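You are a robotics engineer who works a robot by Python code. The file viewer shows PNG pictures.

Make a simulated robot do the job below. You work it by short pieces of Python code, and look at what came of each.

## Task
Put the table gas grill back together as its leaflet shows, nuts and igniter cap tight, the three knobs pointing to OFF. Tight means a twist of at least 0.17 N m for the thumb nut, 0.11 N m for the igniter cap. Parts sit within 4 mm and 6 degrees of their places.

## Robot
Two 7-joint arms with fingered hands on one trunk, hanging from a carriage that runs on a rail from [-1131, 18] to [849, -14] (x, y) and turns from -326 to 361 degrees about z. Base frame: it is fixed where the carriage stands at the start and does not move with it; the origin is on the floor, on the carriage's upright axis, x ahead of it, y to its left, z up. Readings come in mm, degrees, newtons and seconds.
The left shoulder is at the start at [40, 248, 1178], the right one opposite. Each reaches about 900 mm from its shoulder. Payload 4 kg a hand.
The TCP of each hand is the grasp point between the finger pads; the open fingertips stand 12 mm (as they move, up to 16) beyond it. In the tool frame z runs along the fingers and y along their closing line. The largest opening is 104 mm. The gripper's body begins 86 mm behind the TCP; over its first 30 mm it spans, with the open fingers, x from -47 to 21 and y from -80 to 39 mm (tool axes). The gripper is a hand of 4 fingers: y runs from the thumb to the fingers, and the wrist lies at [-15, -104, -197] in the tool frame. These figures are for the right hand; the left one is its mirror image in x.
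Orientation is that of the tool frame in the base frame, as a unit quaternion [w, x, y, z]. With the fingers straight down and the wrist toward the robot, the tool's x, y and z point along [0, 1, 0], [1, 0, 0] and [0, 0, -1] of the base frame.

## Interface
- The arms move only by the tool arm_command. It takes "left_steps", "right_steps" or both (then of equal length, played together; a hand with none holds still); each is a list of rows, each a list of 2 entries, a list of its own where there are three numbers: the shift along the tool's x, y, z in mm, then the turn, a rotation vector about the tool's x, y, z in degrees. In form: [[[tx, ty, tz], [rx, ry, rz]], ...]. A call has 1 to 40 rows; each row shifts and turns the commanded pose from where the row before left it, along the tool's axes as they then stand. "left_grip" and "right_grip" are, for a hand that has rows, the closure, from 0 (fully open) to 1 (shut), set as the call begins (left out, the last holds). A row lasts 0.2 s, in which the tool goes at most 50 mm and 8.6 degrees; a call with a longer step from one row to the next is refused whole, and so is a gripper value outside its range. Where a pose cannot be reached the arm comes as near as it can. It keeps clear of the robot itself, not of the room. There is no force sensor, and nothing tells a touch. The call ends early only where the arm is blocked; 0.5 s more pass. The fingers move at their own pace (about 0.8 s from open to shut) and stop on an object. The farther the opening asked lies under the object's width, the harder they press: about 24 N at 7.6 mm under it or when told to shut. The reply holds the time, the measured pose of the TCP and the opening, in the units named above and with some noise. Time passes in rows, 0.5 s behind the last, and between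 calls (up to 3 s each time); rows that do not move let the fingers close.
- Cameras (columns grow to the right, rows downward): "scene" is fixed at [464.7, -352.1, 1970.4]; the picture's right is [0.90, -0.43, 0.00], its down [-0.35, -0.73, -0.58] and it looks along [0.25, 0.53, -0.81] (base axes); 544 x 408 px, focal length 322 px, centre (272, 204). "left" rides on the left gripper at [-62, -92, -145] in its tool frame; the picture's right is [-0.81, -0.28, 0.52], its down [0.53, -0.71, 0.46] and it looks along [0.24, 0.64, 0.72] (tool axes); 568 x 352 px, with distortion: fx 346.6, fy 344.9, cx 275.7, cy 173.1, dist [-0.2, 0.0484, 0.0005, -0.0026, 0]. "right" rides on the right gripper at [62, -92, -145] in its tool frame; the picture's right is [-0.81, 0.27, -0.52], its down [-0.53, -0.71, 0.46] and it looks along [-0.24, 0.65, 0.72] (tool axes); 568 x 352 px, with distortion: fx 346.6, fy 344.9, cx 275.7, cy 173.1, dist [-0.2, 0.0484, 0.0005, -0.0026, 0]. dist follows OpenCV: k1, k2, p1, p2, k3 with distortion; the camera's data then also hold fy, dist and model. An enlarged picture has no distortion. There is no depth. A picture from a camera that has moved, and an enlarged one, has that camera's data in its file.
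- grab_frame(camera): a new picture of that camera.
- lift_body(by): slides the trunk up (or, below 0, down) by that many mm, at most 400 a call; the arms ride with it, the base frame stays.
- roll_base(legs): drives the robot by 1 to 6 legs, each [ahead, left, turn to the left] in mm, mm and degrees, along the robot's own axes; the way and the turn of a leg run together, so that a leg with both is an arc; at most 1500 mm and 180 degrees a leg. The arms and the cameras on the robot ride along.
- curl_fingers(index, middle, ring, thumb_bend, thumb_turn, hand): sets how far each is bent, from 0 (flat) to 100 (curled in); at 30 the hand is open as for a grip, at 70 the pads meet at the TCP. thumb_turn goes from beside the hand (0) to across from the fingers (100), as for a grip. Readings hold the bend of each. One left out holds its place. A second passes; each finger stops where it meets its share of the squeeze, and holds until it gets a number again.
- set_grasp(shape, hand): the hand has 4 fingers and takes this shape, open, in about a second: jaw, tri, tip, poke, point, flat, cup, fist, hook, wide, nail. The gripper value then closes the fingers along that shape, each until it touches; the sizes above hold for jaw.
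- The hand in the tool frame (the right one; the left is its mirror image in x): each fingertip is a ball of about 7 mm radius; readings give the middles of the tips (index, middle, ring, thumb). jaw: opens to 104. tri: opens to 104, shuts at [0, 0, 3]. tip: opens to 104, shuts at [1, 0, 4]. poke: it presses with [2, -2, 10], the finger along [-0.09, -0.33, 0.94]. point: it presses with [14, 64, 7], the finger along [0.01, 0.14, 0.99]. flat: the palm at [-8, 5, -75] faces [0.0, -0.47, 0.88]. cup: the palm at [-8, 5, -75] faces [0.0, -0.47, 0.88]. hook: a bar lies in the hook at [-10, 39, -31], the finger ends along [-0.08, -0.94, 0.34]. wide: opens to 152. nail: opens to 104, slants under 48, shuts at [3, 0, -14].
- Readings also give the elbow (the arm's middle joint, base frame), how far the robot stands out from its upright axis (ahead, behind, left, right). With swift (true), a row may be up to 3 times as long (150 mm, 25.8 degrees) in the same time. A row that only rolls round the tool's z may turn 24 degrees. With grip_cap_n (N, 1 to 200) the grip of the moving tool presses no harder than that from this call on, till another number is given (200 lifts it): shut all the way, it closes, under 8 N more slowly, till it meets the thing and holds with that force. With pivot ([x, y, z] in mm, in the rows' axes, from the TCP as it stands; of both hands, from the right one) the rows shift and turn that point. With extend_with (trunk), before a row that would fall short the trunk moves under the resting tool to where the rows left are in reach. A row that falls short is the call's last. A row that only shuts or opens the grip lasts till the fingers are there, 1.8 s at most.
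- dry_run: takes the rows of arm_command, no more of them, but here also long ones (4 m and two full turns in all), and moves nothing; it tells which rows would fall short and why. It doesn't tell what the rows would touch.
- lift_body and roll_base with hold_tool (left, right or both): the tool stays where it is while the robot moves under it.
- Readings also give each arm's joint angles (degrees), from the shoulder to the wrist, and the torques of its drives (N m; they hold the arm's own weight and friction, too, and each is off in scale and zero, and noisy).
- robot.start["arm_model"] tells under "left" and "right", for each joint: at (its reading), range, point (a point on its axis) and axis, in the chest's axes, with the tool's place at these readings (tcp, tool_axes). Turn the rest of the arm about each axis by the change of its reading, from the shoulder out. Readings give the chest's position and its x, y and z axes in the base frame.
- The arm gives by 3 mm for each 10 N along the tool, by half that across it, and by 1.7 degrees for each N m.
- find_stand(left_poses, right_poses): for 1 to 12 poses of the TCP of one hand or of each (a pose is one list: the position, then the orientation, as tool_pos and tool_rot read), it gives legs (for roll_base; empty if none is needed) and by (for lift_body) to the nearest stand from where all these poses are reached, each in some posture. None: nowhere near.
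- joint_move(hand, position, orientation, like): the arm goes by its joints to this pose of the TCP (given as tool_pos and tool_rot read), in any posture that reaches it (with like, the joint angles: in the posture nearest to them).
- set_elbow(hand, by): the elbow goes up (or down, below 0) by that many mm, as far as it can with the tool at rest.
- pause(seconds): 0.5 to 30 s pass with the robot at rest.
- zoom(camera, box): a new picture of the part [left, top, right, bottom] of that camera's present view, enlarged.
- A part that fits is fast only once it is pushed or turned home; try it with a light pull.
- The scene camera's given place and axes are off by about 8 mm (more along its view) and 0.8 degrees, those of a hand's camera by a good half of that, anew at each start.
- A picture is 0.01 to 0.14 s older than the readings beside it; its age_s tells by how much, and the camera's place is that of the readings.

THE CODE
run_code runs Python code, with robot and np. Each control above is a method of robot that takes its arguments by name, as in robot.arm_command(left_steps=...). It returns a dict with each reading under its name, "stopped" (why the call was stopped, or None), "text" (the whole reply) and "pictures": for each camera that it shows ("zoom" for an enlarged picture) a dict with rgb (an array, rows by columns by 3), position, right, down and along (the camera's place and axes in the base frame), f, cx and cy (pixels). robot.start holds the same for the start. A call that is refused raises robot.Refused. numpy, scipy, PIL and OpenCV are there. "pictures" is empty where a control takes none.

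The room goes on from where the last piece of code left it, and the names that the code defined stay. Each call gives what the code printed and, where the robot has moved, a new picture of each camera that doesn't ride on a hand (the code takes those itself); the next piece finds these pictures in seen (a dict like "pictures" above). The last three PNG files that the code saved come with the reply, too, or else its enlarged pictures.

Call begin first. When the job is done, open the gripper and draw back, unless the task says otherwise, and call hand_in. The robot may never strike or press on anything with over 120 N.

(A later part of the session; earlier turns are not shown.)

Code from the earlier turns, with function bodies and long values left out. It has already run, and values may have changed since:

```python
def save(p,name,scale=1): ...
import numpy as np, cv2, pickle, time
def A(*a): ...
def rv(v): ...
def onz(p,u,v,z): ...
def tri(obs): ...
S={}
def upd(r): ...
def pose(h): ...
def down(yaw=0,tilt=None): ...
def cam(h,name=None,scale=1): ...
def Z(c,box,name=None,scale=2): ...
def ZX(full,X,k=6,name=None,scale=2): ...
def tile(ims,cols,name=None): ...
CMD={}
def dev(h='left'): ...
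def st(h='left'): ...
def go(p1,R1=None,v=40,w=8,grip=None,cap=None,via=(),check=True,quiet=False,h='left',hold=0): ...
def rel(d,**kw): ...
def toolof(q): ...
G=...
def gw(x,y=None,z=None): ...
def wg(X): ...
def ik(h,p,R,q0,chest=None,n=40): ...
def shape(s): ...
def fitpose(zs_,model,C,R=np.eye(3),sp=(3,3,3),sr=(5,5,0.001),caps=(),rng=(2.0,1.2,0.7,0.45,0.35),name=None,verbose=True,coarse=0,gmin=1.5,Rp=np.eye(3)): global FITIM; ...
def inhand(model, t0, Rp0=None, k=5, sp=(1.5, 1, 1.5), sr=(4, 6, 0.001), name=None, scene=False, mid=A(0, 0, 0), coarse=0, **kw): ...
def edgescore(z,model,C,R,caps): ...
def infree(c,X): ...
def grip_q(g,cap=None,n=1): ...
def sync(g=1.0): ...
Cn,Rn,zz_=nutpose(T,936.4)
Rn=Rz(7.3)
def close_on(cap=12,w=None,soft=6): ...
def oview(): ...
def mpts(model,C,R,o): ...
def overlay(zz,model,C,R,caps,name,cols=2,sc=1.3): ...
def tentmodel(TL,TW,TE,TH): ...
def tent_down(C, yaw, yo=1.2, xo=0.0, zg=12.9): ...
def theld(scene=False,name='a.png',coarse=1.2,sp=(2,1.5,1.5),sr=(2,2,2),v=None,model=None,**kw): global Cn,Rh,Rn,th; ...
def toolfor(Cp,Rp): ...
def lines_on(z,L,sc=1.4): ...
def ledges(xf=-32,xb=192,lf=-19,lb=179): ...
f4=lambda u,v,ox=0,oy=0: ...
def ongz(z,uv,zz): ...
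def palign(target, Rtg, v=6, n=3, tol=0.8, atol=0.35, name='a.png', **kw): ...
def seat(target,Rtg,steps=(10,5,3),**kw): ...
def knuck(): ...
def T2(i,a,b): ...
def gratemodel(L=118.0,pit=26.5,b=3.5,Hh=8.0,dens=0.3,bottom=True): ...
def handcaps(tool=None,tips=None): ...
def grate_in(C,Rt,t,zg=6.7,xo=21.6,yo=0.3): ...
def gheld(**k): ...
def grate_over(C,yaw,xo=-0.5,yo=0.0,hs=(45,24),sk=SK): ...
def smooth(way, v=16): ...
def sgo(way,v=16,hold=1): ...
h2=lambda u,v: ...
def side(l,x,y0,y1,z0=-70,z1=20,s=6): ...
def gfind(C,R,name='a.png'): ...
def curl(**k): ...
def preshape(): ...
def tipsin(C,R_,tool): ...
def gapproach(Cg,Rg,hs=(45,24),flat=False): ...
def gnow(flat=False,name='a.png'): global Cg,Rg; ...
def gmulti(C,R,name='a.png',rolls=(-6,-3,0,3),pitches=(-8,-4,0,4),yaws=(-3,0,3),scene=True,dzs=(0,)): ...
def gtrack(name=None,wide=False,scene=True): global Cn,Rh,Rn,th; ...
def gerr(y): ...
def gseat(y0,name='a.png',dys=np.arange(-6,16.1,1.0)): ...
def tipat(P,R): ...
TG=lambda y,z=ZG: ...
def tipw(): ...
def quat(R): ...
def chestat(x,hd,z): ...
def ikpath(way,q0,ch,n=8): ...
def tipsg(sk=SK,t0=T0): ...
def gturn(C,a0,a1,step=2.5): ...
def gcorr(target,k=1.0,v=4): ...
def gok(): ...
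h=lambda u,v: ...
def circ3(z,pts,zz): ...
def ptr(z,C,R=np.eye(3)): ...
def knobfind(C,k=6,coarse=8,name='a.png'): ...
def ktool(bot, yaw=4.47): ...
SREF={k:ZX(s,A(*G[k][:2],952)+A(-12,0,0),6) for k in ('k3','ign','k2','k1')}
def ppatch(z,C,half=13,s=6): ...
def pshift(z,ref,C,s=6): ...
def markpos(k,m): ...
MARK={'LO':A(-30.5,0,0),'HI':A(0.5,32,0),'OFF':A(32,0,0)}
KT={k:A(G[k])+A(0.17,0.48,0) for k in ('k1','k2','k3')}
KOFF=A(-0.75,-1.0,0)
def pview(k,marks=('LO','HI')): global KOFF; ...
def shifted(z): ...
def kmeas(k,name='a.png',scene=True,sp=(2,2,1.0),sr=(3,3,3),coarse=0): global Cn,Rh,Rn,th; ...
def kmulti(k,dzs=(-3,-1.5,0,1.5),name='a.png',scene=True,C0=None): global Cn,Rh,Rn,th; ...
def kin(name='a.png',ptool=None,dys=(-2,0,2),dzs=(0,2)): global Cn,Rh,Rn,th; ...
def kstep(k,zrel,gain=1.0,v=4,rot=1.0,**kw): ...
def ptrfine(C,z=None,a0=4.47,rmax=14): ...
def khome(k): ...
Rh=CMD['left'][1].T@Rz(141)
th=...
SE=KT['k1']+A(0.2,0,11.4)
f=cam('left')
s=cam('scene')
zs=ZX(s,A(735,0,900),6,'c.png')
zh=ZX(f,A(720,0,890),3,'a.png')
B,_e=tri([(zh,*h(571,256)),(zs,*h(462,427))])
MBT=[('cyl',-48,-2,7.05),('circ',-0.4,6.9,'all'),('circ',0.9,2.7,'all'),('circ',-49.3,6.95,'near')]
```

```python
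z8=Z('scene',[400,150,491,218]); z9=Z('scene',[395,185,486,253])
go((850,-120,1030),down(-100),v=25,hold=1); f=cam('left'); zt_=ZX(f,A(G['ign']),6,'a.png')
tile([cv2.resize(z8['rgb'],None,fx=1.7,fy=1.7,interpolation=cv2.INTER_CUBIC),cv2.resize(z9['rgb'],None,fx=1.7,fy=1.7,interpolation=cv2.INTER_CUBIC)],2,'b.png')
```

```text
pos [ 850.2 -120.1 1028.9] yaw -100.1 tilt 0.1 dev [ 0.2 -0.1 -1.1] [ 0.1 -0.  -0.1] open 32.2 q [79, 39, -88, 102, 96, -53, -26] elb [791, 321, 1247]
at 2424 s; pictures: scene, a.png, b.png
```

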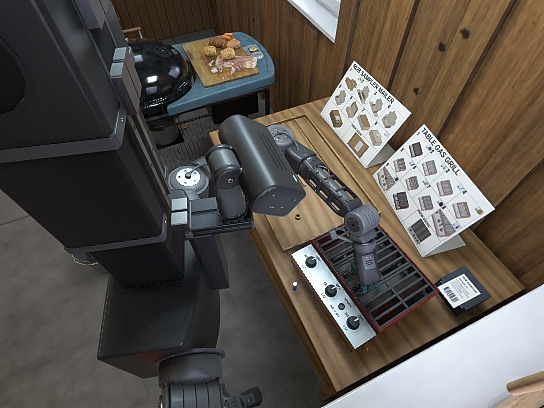

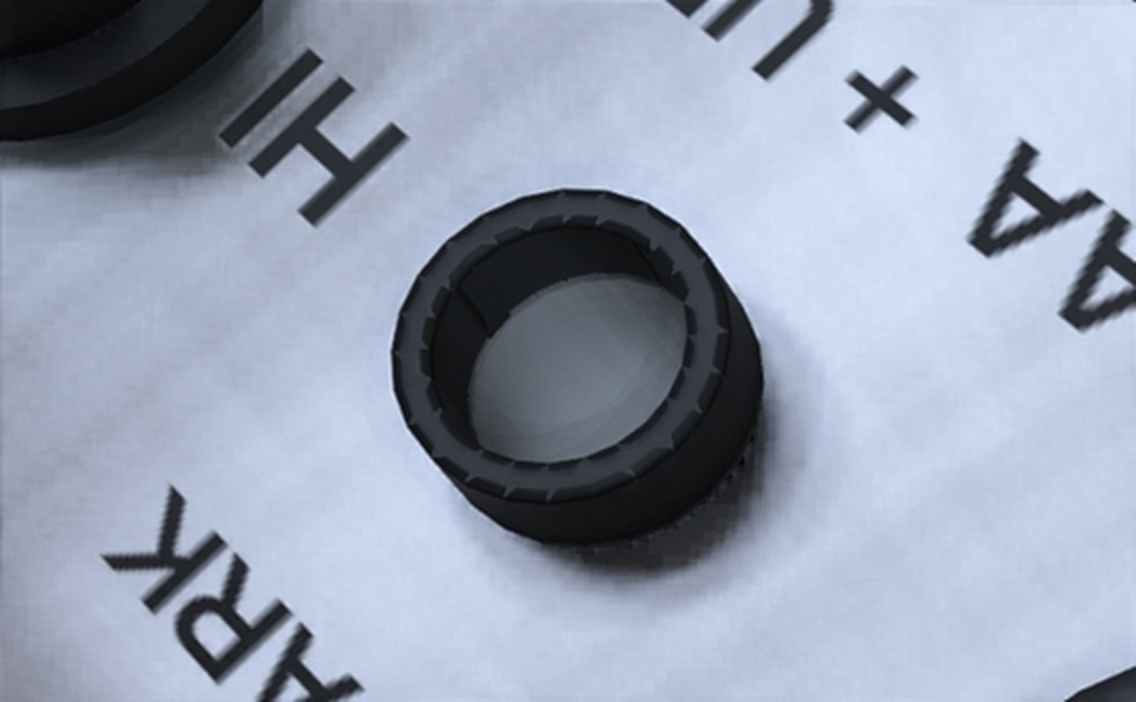

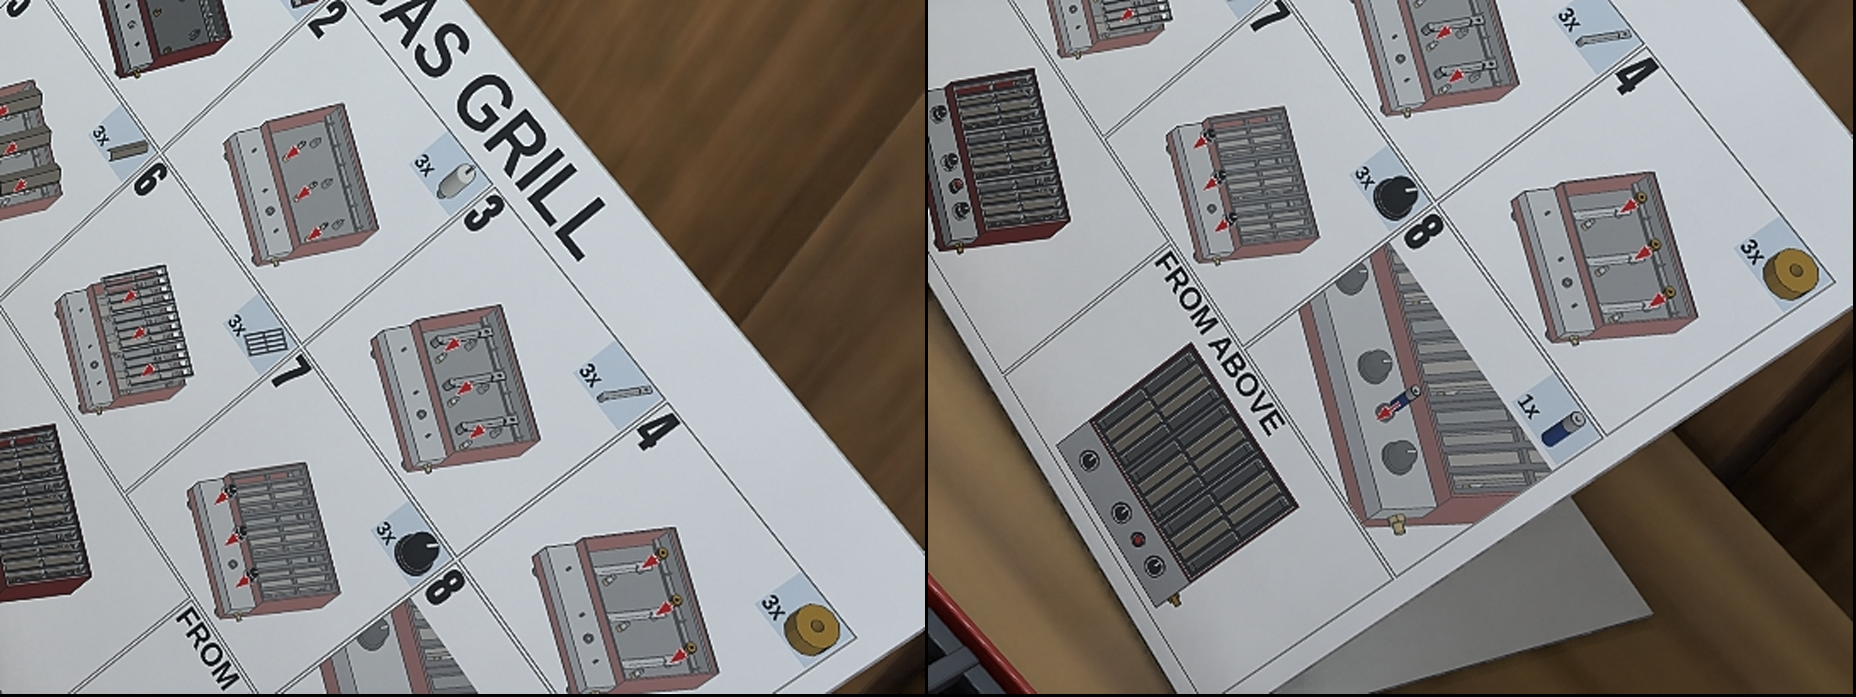

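```python
print(circ3(zt_,[(580,189),(480,212),(415,275),(392,350),(415,425),(650,205),(700,245)],957.5))
print(circ3(zt_,[(600,274),(540,288),(490,338),(468,400),(660,280)],949))
print(circ3(zt_,[(763,380),(740,455),(680,515),(600,544),(530,538)],949))
MI=[('circ',-0.2,10.2,'far'),('circ',-8.5,10.2,'near'),('circ',-8.5,7.7,'far')]
s=cam('scene'); zi=ZX(s,A(G['ign']),6); SREF['ign']=ZX(s,A(*G['ign'][:2],952)+A(-12,0,0),6)
C1,_=fitpose([zi],MI,A(G['ign']),sp=(2,2,0.05),sr=(.01,.01,.01),verbose=False); print(C1,C1-G['ign']); i0=FITIM[0]; TI=C1
C2,_=fitpose([zt_],MI,A(G['ign']),sp=(2,2,0.05),sr=(.01,.01,.01),verbose=False,coarse=2); print(C2,C2-TI); tile([i0,FITIM[0]],2,'a.png')
MARK.update({'AA':A(-29,12,0),'UP':A(-29,-13,0),'HI3':A(0.5,-26,0),'SP':A(25,9,0)})
tile([ (np.dstack([ppatch(SREF['ign'],markpos('ign',m))[0]]*3)*255).astype(np.uint8) for m in ('AA','UP','HI3','SP')],4,'b.png')
for m in ('AA','UP','HI3','SP'): print(m,pshift(ZX(f,markpos('ign',m),6),SREF['ign'],markpos('ign',m)))
```

```text
(array([ 795.16, -142.66]), np.float64(10.15), np.float64(0.18))
(array([ 795.16, -142.53]), np.float64(8.22), np.float64(0.15))
(array([ 795.22, -142.96]), np.float64(10.61), np.float64(0.02))
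[ 795.67 -142.05  957.53] [0.19 0.39 0.  ]
[ 795.28 -142.51  957.53] [-0.39 -0.46  0.  ]
AA (array([-0.36, -0.86,  0.  ]), 0.9969019293785095)
UP (array([-0.29, -0.8 ,  0.  ]), 0.9968169331550598)
HI3 (array([-0.25, -0.76,  0.  ]), 0.7459669709205627)
SP (array([-0.4, -0.7,  0. ]), 0.9946509003639221)
at 2424 s; pictures: a.png, b.png
```

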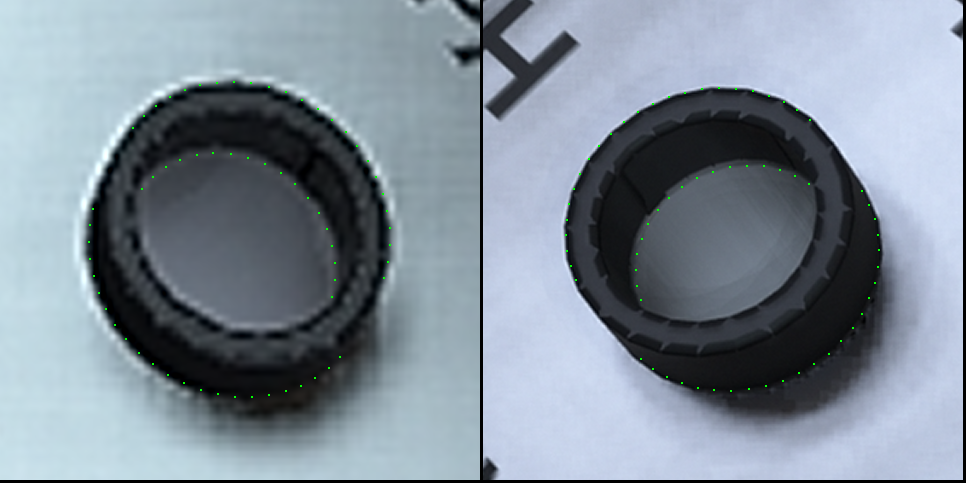

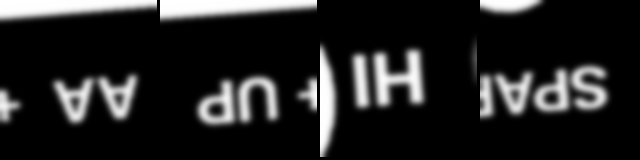

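```python
TI=A(795.62,-141.95,957.5); KT['ign']=TI
BC=A(708.2,1.9,909.6); R=down(-106)
go(BC+A(0,0,100),R,via=[(A(760,-50,1030),R)],v=25,quiet=True); st()
go(BC+A(0,0,35),R,v=15,hold=2); 
f=cam('left'); zh=ZX(f,BC-A(0,0,18),3); C1,R1=fitpose([zh],MBT,BC,sp=(2,2,0.2),sr=(.01,.01,.01),caps=handcaps(toolof(f)),coarse=2,name='a.png'); save(f,'b.png')
ZX(cam('scene'),BC+A(15,0,50),6,'c.png')
p,R_=pose('left'); print('tips in grill frame',[wg(p+R_@A(t)-A(0,0,39)).round(1) for t in S['left_fingertips']])
```

```text
pos [ 709.5    2.5 1008.8] yaw -106.0 tilt 0.3 dev [ 1.3  0.6 -0.8] [-0.3 -0.2  0. ] open 32.2 q [75, 65, -93, 136, 87, -48, -23] elb [717, 444, 1256]
pos [709.6   2.9 944.8] yaw -106.1 tilt 0.3 dev [1.4 1.  0.2] [-0.1 -0.2 -0.1] open 32.2 q [69, 62, -98, 131, 80, -42, -25] elb [716, 438, 1232]
fit [709.21   1.95 909.54] axis tilt xy [-0.  0.] yaw 0.00 dx [ 1.01  0.05 -0.06 -0.   -0.    0.  ] sd [0.08 0.14 0.2  0.01 0.01 0.01] inl 103/146
tips in grill frame [array([-170.7,   72.8,  902.7]), array([-152.8,   94. ,  952.7]), array([-136.2,   90.6,  962. ]), array([-153.8,  115.9,  902.9])]
at 2428 s; pictures: scene, a.png, b.png, c.png
```

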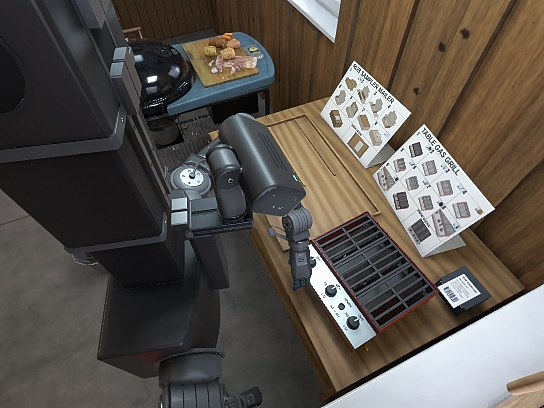

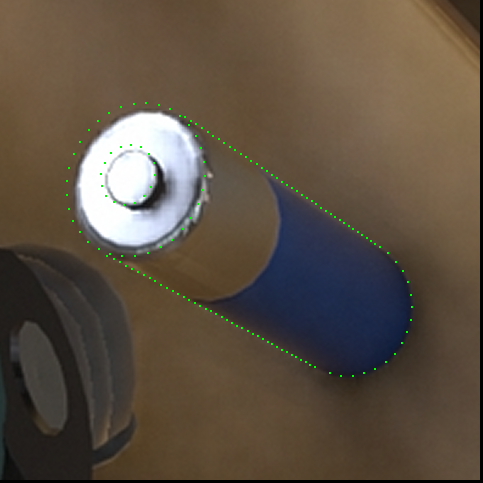

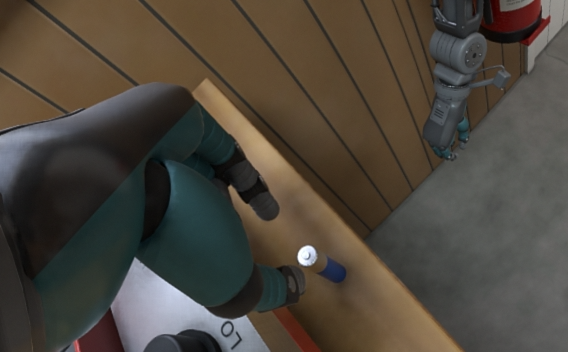

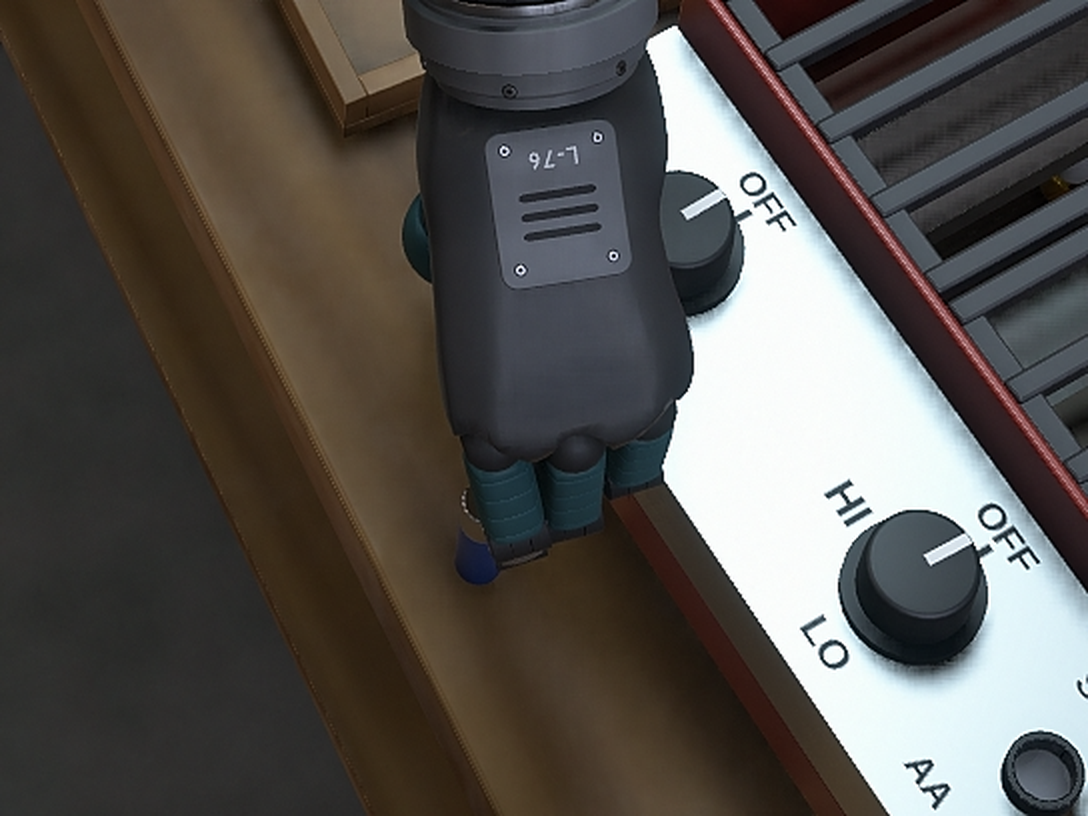

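```python
def bmodel(L=48.3,zb=-15): return [('cyl',-L+1,-2,7.0),('circ',-0.5,6.8,'all'),('circ',1.0,2.45,'all'),('circ',-L,6.95,'near'),('circ',zb,7.0,'near')]
caps=handcaps(toolof(f)); best=[]
for L in (47.5,48,48.5,49):
    C1,R1=fitpose([zh],bmodel(L)[:4],A(709,2,860.5+L),sp=(2,2,0.05),sr=(.01,.01,.01),caps=caps,verbose=False); best.append((edgescore(zh,bmodel(L)[:4],C1,R1,caps),L,C1))
print([(round(b[0],2),b[1]) for b in best]); _,BL,C1=max(best,key=lambda b:b[0])
zb=max(np.arange(-20,-10,0.25),key=lambda zb:edgescore(zh,[('circ',zb,7.0,'near')],C1,R1,caps)); print(BL,zb,C1)
MBT=bmodel(BL,zb); C1,R1=fitpose([zh],MBT,C1,sp=(2,2,0.05),sr=(.01,.01,.01),caps=caps,name='a.png'); BC=C1; BM=A(0,0,-22)
R=CMD['left'][1]; want=A(-0.6,-0.8,-3.5)
def bnow(name='b.png'):
    global BC
    f=cam('left'); p,R=toolof(f); C1,_=fitpose([ZX(f,BC+BM,3)],MBT,BC,sp=(2,2,0.1),sr=(.01,.01,.01),caps=handcaps((p,R)),coarse=2,name=name,verbose=False); BC=A(C1[0],C1[1],860.5+BL); t=R.T@(BC-p); print(BC,'in tool',t,'dev',dev()[0].round(1)); return t
t=bnow(); rel(R@(t-want-A(0,0,16)),v=6,check=False,quiet=True,hold=1); t=bnow()
rel(R@(t-want),v=4,check=False,quiet=True,hold=1); t=bnow()
for i in range(5):
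    et=t-want
    if abs(et[0])<0.5 and abs(et[1])<0.9 and abs(et[2])<1: break
    rel(R@et*0.7,check=False,quiet=True,hold=1); t=bnow()
```

```text
[(np.float64(2.82), 47.5), (np.float64(2.83), 48), (np.float64(2.78), 48.5), (np.float64(2.71), 49)]
48 -15.0 [709.28   2.03 908.5 ]
fit [709.29   2.04 908.49] axis tilt xy [0. 0.] yaw -0.00 dx [ 0.01  0.01 -0.   -0.    0.   -0.  ] sd [0.06 0.08 0.05 0.01 0.01 0.01] inl 138/162
[709.24   2.02 908.5 ] in tool [-0.68  1.15 36.88] dev [1.4 1.  0.2]
[708.49   2.38 908.5 ] in tool [-0.01 -2.63 12.34] dev [ 0.2 -0.  -0.3]
[708.59   1.76 908.5 ] in tool [-0.6   0.24 -4.05] dev [0.8 0.3 0.9]
[708.01   1.93 908.5 ] in tool [-0.53 -0.92 -4.4 ] dev [ 0.2 -1.  -1.6]
at 2431 s; pictures: scene, a.png, b.png
```

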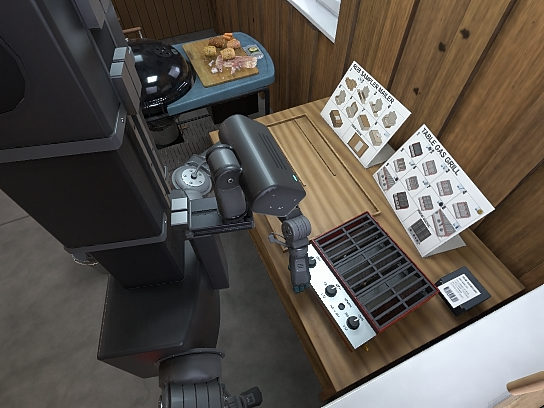

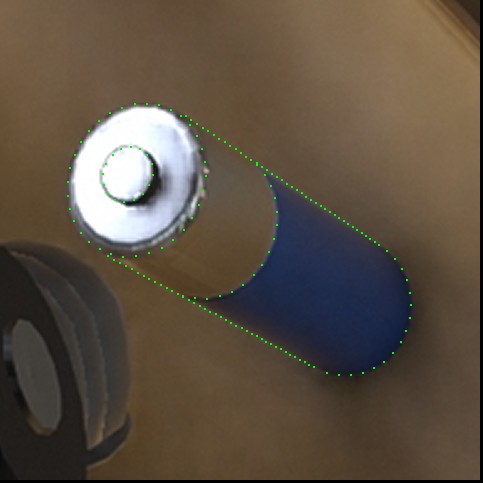

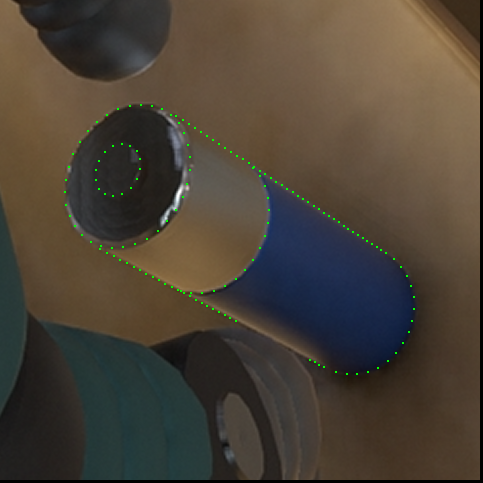

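```python
grip_q(0.80,n=2); print(S['left_opening'],S['left_fingertips'][0],S['left_fingertips'][3]); t=bnow('a.png')
def bin_(name='b.png',sr=(4,4,0.001),sp=(1.2,1.2,1.0)):
    global th,Rh
    th,Rh=inhand(MBT,th,Rh,mid=BM,k=3,sp=sp,sr=sr,coarse=1.6,name=name); print('   t',S['time'],'tips',S['left_fingertips'][0],S['left_fingertips'][3])
th=t.copy(); Rh=R.T.copy()
close_on(8,w=14,soft=5); bin_('b.png')
if abs(th[0]+0.6)<1.8:
    rel((0,0,5),v=3,check=False,quiet=True,hold=1); bin_('c.png')
```

```text
19.4 [-1.1, 13.0, 3.0] [0.0, -14.3, 2.1]
[707.97   1.34 908.5 ] in tool [-0.35 -0.36 -4.25] dev [ 0.2 -1.  -1.5]
closing [13.5, 12.5, 12.5, 12.0, 11.9] tips [0.0, 11.0, 4.4] [0.0, -13.8, 1.8]
 in hand: origin [-1.15  0.4  -3.98] axis lean (tool x,y) deg [-0.19 -1.84] open 11.9
   t 2435.9 tips [0.0, 11.0, 4.4] [0.0, -13.8, 1.8]
 in hand: origin [-1.1   0.5  -3.85] axis lean (tool x,y) deg [-0.26 -2.5 ] open 11.9
   t 2436.6 tips [0.0, 11.0, 4.4] [0.0, -13.8, 1.8]
at 2437 s; pictures: scene, a.png, b.png, c.png
```

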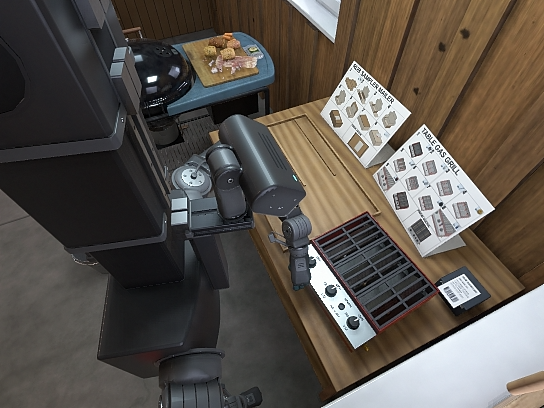

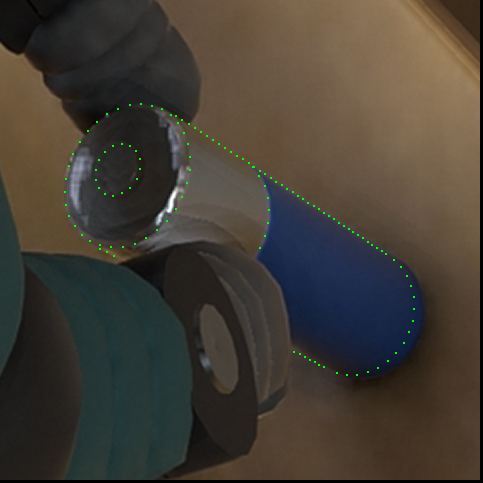

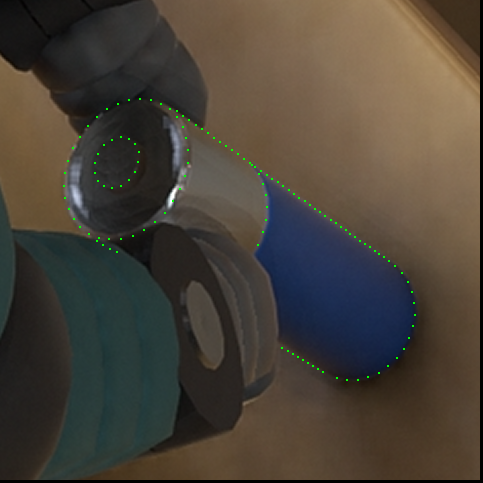

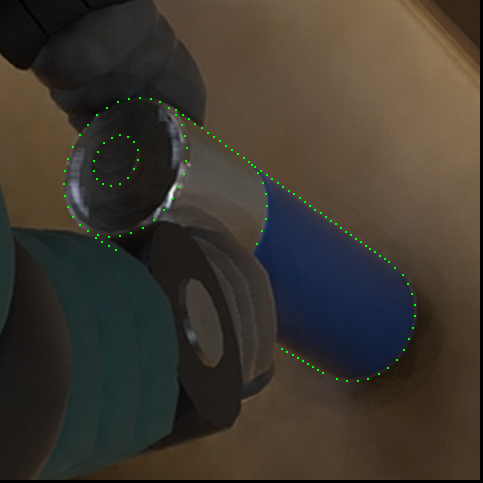

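```python
t0=th.copy(); upd(robot.pause(seconds=2)); bin_('a.png')
def pview(k,marks=None):
    global KOFF
    marks=marks or (('AA','UP','SP') if k=='ign' else ('LO','HI'))
    f=cam('left'); caps=handcaps(toolof(f)); sh=[]
    for m in marks:
        X=markpos(k,m)
        if not infree(f,X): continue
        d,q=pshift(ZX(f,X,6),SREF[k],X)
        if d is not None and q>0.88: sh.append(d)
    if sh: KOFF=np.mean(sh,0)
    return f,caps,sh
def bmeas(name='a.png',model=None,scene=True,dzs=(0,),sr=(3,3,0.001)):
    global Cn,Rn,th,Rh
    model=model or MBT
    f,caps,sh=pview('ign'); p,R=toolof(f); p=p-KOFF; caps=handcaps((p,R)); C=p+R@th; Rk=R@Rh
    zz=[shifted(ZX(f,C+BM+KOFF,3))]+([ZX(cam('scene'),C+BM,6)] if scene else []); res=[]
    for dz in dzs:
        C1,R1=fitpose(zz,model,C-A(0,0,dz),Rk,sp=(2,2,1.5),sr=sr,caps=caps,verbose=False,coarse=1.5); res.append((sum(edgescore(z,model,C1,R1,caps) for z in zz),C1,R1,FITIM[:]))
    sc,Cn,Rn,ims=max(res,key=lambda r:r[0]); tile(ims,2,name); th,Rh=R.T@(Cn-p),R.T@Rn
    e=Cn+Rn@A(0,0,-BL)-TI
    print('reg',len(sh),'sc %.1f'%sc,'bottom-tube',e,'top',Cn-TI,'lean',np.degrees(Rn[:2,2]).round(1),'in hand',th,'dev',dev()[0].round(1),'open',S['left_opening'])
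    return e
if np.abs(th-t0).max()<0.6:
    R=CMD['left'][1]; p0=CMD['left'][0]
    R2=down(-80); Rb=R2@Rh; ax=np.cross(Rb[:,2],[0,0,1]); R2=rv(np.degrees(ax))@R2
    p2=TI+A(0,0,BL+12)-R2@th
    go(p2,R2,via=[(A(p0[0],p0[1],1028),R,15),(A(760,-110,1034),R2),(p2+A(0,0,18),R2,15)],v=22,w=5,hold=1); e=bmeas('b.png')
```

```text
in hand: origin [-1.29  0.93 -3.63] axis lean (tool x,y) deg [-0.32 -2.56] open 11.2
   t 2438.6 tips [-1.3, 11.9, 3.8] [-0.9, -11.5, 3.7]
pos [ 799.8 -141.9 1013.8] yaw -80.1 tilt 2.7 dev [ 3.  -0.9 -0. ] [-0.1 -0.2 -0.1] open 11.2 q [76, 39, -91, 117, 64, -48, 19] elb [787, 324, 1237]
reg 3 sc 7.7 bottom-tube [ 2.01 -0.09 11.91] top [ 1.96  0.16 59.91] lean [-0.1  0.3] in hand [-1.45  0.54 -4.14] dev [ 3.  -0.9 -0. ] open 11.2
at 2443 s; pictures: scene, a.png, b.png
```

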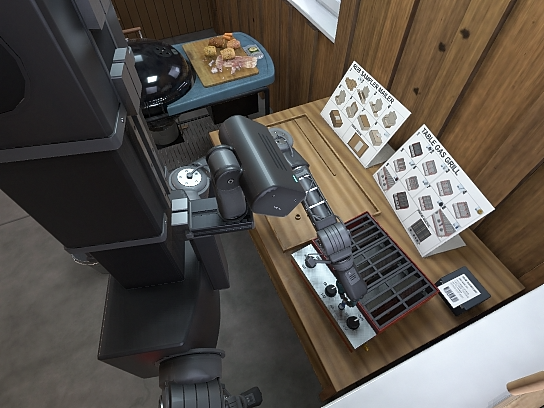

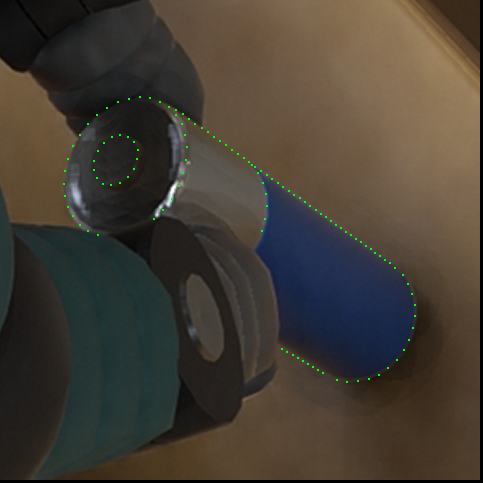

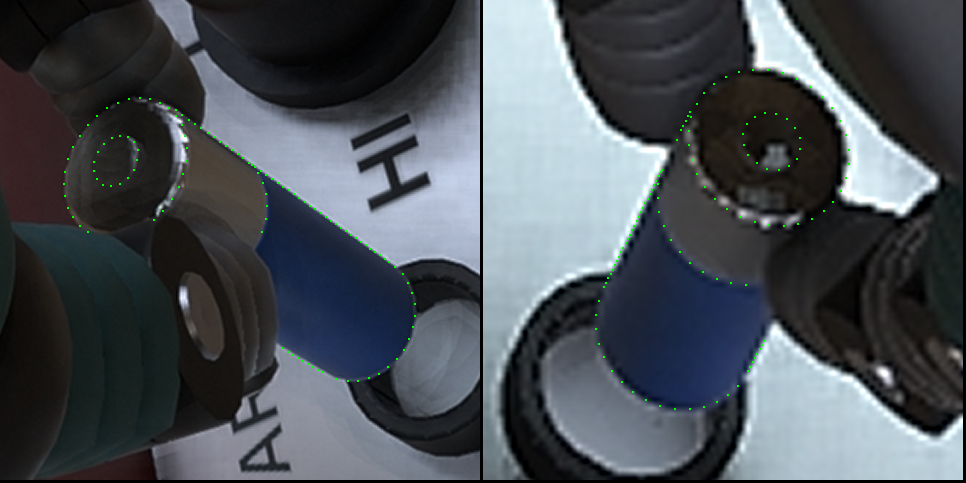

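```python
def bstep(zrel,gain=1.0,v=4,**kw):
    e=Cn+Rn@A(0,0,-BL)-TI
    rel(A(-gain*e[0],-gain*e[1],zrel-e[2]),v=v,check=False,quiet=True); return bmeas(**kw)
e=bstep(2.0,v=5)
for i in range(5):
    if np.linalg.norm(e[:2])<0.55: break
    e=bstep(1.5,gain=0.6)
if np.linalg.norm(e[:2])<0.7:
    e=bstep(-3,gain=0.4,v=2,name='b.png')
```

```text
reg 2 sc 7.3 bottom-tube [-1.99 -0.14  3.51] top [-1.54  0.05 51.5 ] lean [0.5 0.2] in hand [-1.32  1.53 -2.65] dev [ 0.3 -0.8  2.2] open 11.0
reg 2 sc 7.4 bottom-tube [-1.25  0.6   0.86] top [-0.29  0.53 48.85] lean [ 1.1 -0.1] in hand [-1.56  1.44 -2.82] dev [0.6 0.9 1.3] open 11.0
reg 2 sc 7.5 bottom-tube [-0.48  0.56  1.04] top [-0.11  0.73 49.04] lean [0.4 0.2] in hand [-1.4   1.26 -3.01] dev [-0.1  1.3  0.6] open 11.0
reg 2 sc 7.6 bottom-tube [0.39 0.19 2.02] top [ 0.66  0.45 50.02] lean [0.3 0.3] in hand [-1.54  0.98 -3.32] dev [ 0.1 -0.7  0.8] open 11.0
reg 2 sc 7.2 bottom-tube [ 0.65  0.2  -2.81] top [ 0.83  0.56 45.19] lean [0.2 0.4] in hand [-1.61  0.91 -3.5 ] dev [0.5 0.7 1. ] open 11.0
at 2446 s; pictures: scene, a.png, b.png
```

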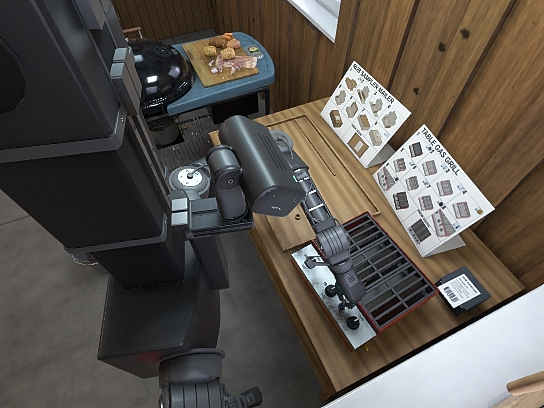

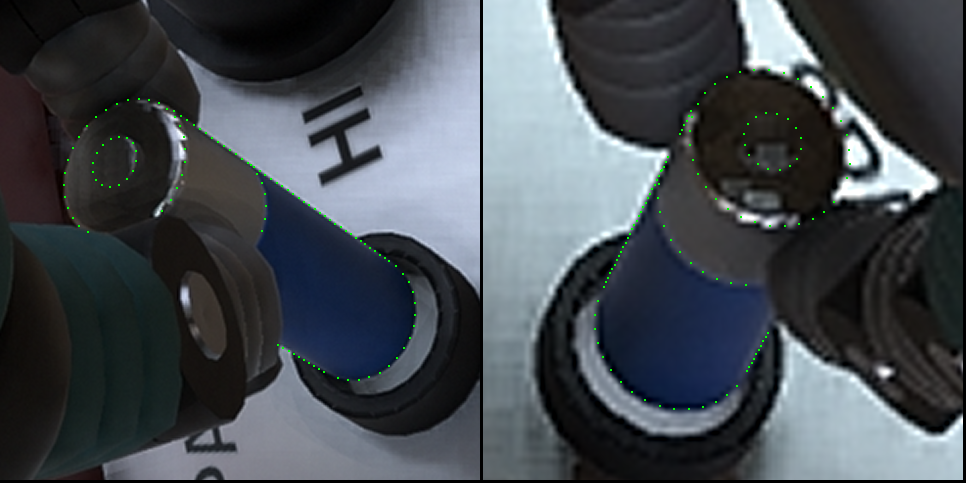

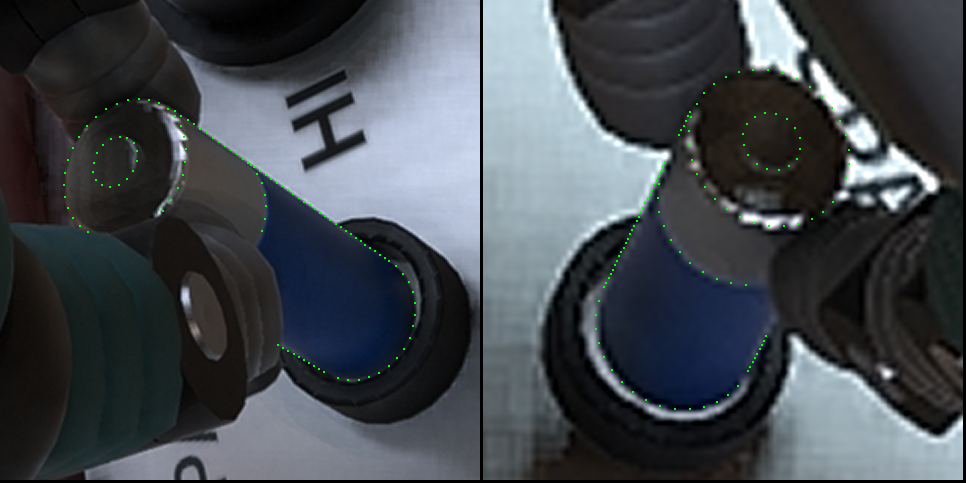

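```python
def btrunc(hgt):
    m=[('cyl',-max(hgt-1,4),-2,7.0),('circ',-0.5,6.8,'all'),('circ',1.0,2.45,'all')]
    return m+([('circ',-15,7.0,'near')] if hgt>16 else [])
BM=A(0,0,-12)
for i in range(7):
    t=Cn-TI
    if t[2]<17.5: break
    dz=min(5,t[2]-15.5); z_in=th[2]
    rel(A(-0.6*t[0],-0.6*t[1],-dz),v=2.5,check=False,quiet=True)
    e=bmeas(model=btrunc(t[2]-dz),sr=(1.5,1.5,0.001),dzs=(0,-2),name='a.png' if i<2 else 'b.png')
    if (Cn-TI)[2]>t[2]-dz+3 or dev()[0][2]>4: print('resistance'); break
```

```text
reg 2 sc 6.9 bottom-tube [-0.13  0.3  -8.02] top [ 0.21  0.23 39.98] lean [ 0.4 -0.1] in hand [-1.41  0.88 -3.66] dev [0.2 0.3 0.8] open 11.0
reg 2 sc 7.1 bottom-tube [ -0.6    1.67 -13.04] top [-0.2   0.93 34.95] lean [ 0.5 -0.9] in hand [-0.85  1.16 -3.38] dev [-0.7  0.3  1.5] open 11.0
reg 2 sc 6.8 bottom-tube [  0.06   1.44 -18.33] top [ 0.72  0.37 29.66] lean [ 0.8 -1.3] in hand [-1.19  0.88 -3.84] dev [0.6 1.6 0.4] open 11.0
reg 2 sc 6.5 bottom-tube [ -1.68   0.99 -23.62] top [-1.06 -0.46 24.36] lean [ 0.7 -1.7] in hand [-1.45  0.75 -4.18] dev [-0.7  1.6 -1. ] open 10.8
reg 2 sc 6.6 bottom-tube [ -0.73   1.45 -28.88] top [ 0.08 -0.64 19.07] lean [ 1.  -2.5] in hand [-1.23  1.39 -3.32] dev [ 1.   0.8 -0.4] open 10.8
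reg 2 sc 6.0 bottom-tube [ -0.96   1.81 -32.4 ] top [-0.35 -0.26 15.55] lean [ 0.7 -2.5] in hand [-1.39  1.1  -3.74] dev [ 0.3  1.6 -0.4] open 10.8
at 2451 s; pictures: scene, a.png, b.png
```

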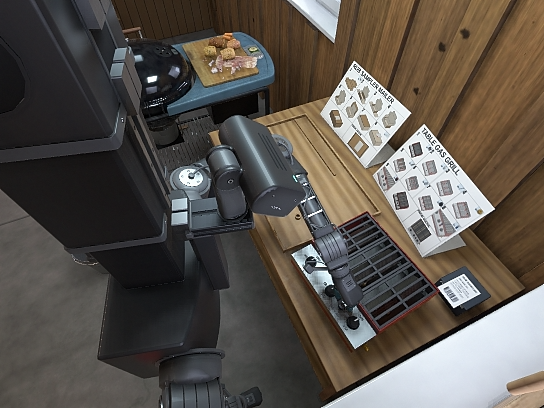

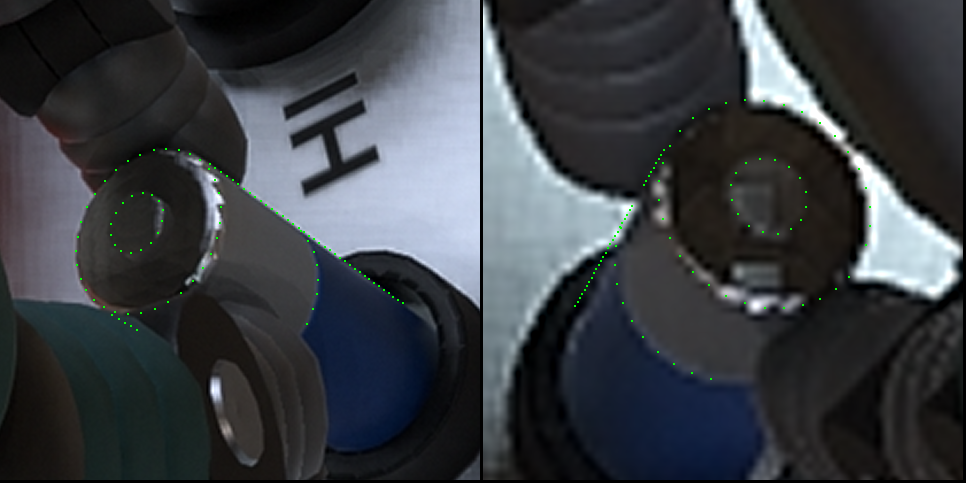

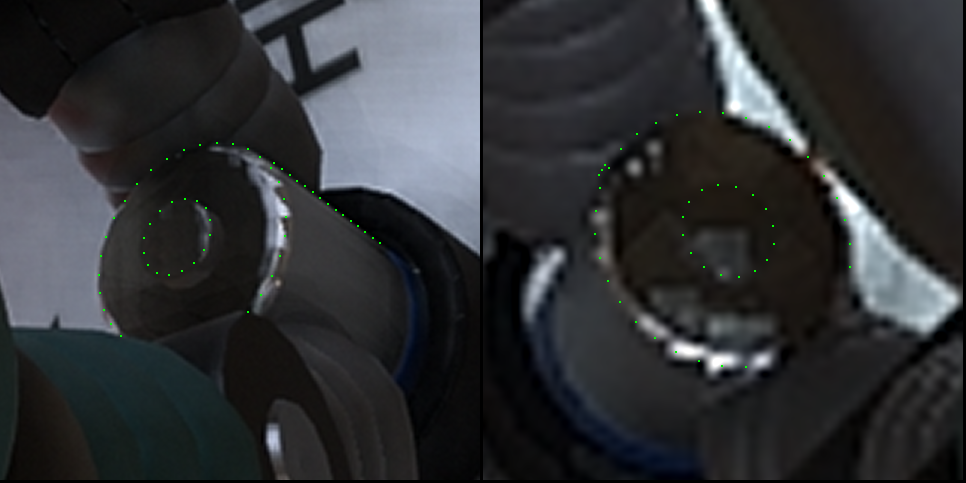

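```python
rel((0,0,-1.5),v=2,check=False,quiet=True); st()
grip_q(0.80,n=3); upd(robot.pause(seconds=0.5)); rel((0,0,35),v=8,check=False,quiet=True,hold=1)
sync(); rel((25,0,10),v=12,check=False,quiet=True,hold=1)
f,caps,sh=pview('ign'); zh=shifted(ZX(f,TI+KOFF,6,'a.png')); zs=ZX(cam('scene'),TI,6,'b.png')
```

```text
pos [ 797.4 -142.3  967.7] yaw -80.1 tilt 2.9 dev [ 0.9 -0.1 -0.2] [-0.2 -0.3 -0.1] open 10.9 q [72, 38, -93, 114, 58, -45, 19] elb [780, 321, 1216]
at 2457 s; pictures: scene, a.png, b.png
```

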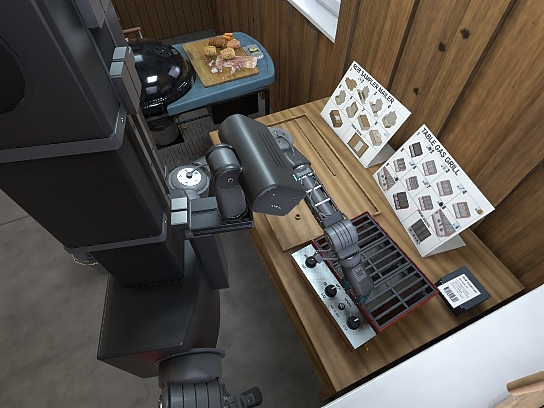

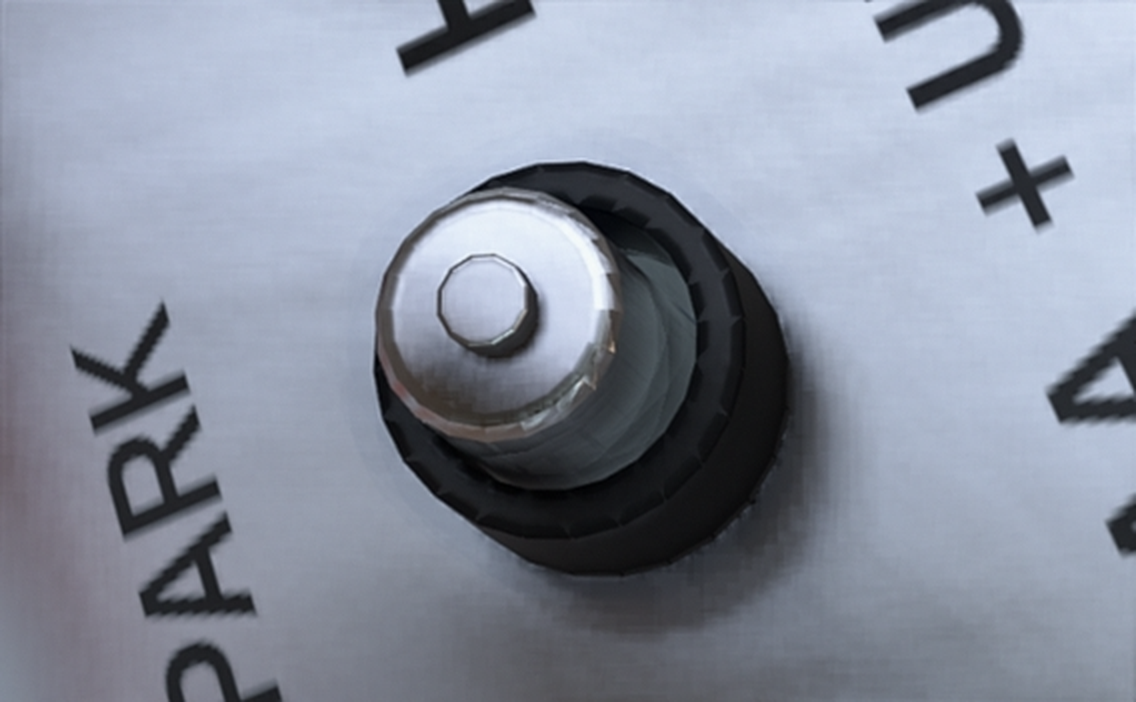

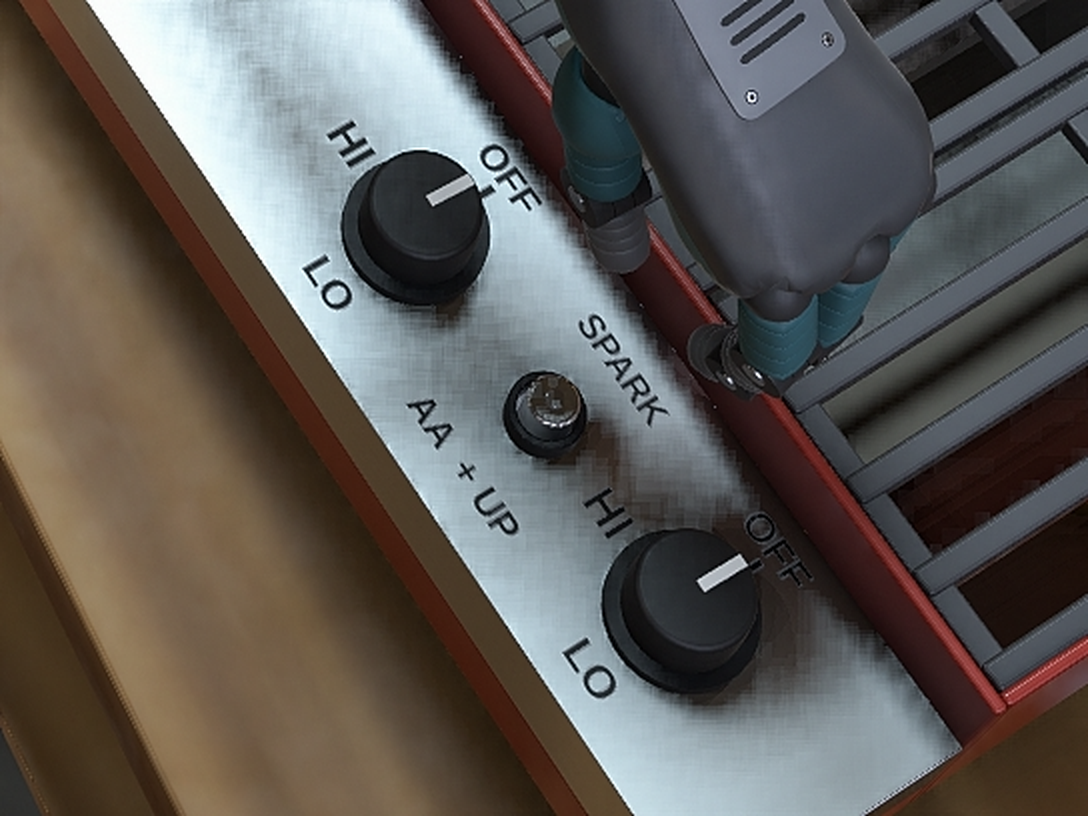

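```python
def btop(name='a.png'):
    f,caps,sh=pview('ign'); zz=[shifted(ZX(f,TI+KOFF+A(0,0,5),6)),ZX(cam('scene'),TI,6)]; res=[]
    for hz in np.arange(1,12,1.0):
        m=btrunc(hz); C1,R1=fitpose(zz,m,TI+A(0,0,hz),sp=(1.5,1.5,1.5),sr=(.01,.01,.01),caps=caps,verbose=False,coarse=1.2); res.append((sum(edgescore(z,m[1:],C1,R1,caps) for z in zz),C1,FITIM[:]))
    sc,C1,ims=max(res,key=lambda r:r[0]); tile(ims,2,name); print('battery top',C1-TI); return C1
BT=btop()
grip_q(0.5,n=2); shape('poke'); upd(robot.pause(seconds=1)); tipl=A(S['left_fingertips'][0]); print(tipl)
R=down(-80); sync(); go(tipat(BT+A(0,0,1+8.7+12),R),R,v=12,hold=2); tipl=A(S['left_fingertips'][0]); print(tipl, gw(*tipw())-BT)
```

```text
battery top [0.84 0.13 6.49]
[-1.7 -1.2  3.7]
pos [ 797.9 -144.   989.5] yaw -80.0 tilt 0.1 dev [-0.4 -1.3  0.1] [ 0.1  0.  -0. ] open 0.0 q [74, 37, -92, 113, 63, -49, 18] elb [787, 312, 1231]
[-1.7 -1.2  3.7] [-0.44 -1.29 21.81]
at 2461 s; pictures: scene, a.png
```

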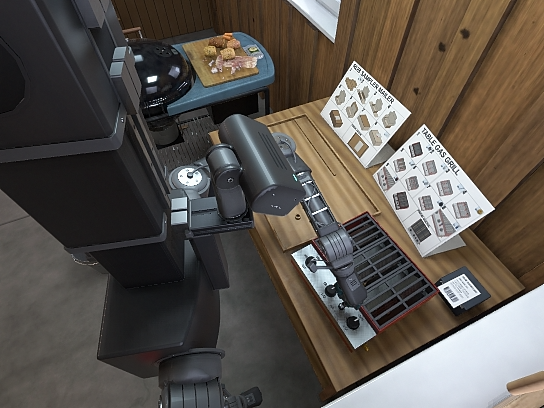

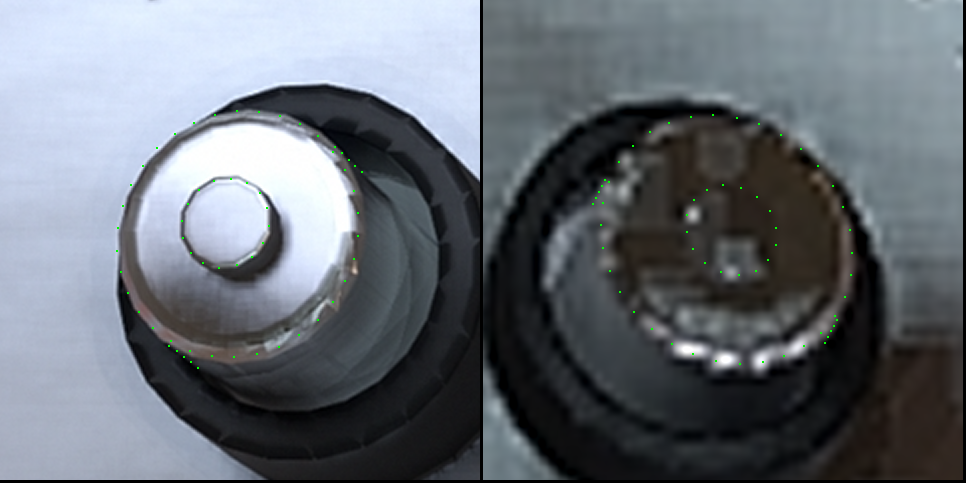

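```python
rel((0.2,1.0,-10),v=4,check=False,quiet=True)
for i in range(5):
    rel((0,0,-1.6),v=2,check=False,quiet=True,hold=1); print((gw(*tipw())-BT).round(1),'dev',dev()[0].round(1),S['left_fingertips'][0])
    if dev()[0][2]>2.2: break
rel((0,0,25),v=8,check=False,quiet=True); sync(); rel((25,0,20),v=15,check=False,quiet=True,hold=1); BT2=btop()
```

```text
[ 0.4 -0.4 10.8] dev [ 0.2 -1.4  0.7] [-1.7, -1.2, 3.7]
[ 0.6 -1.6  9.6] dev [ 0.4 -2.6  1.1] [-1.7, -1.2, 3.7]
[ 0.8 -0.5  7.9] dev [ 0.1 -0.8  0.5] [-1.3, -0.4, 3.2]
[ 1.1 -1.7  9.2] dev [ 0.4 -2.   3.4] [-1.3, -0.4, 3.2]
battery top [0.86 0.05 6.37]
at 2468 s; pictures: scene, a.png
```

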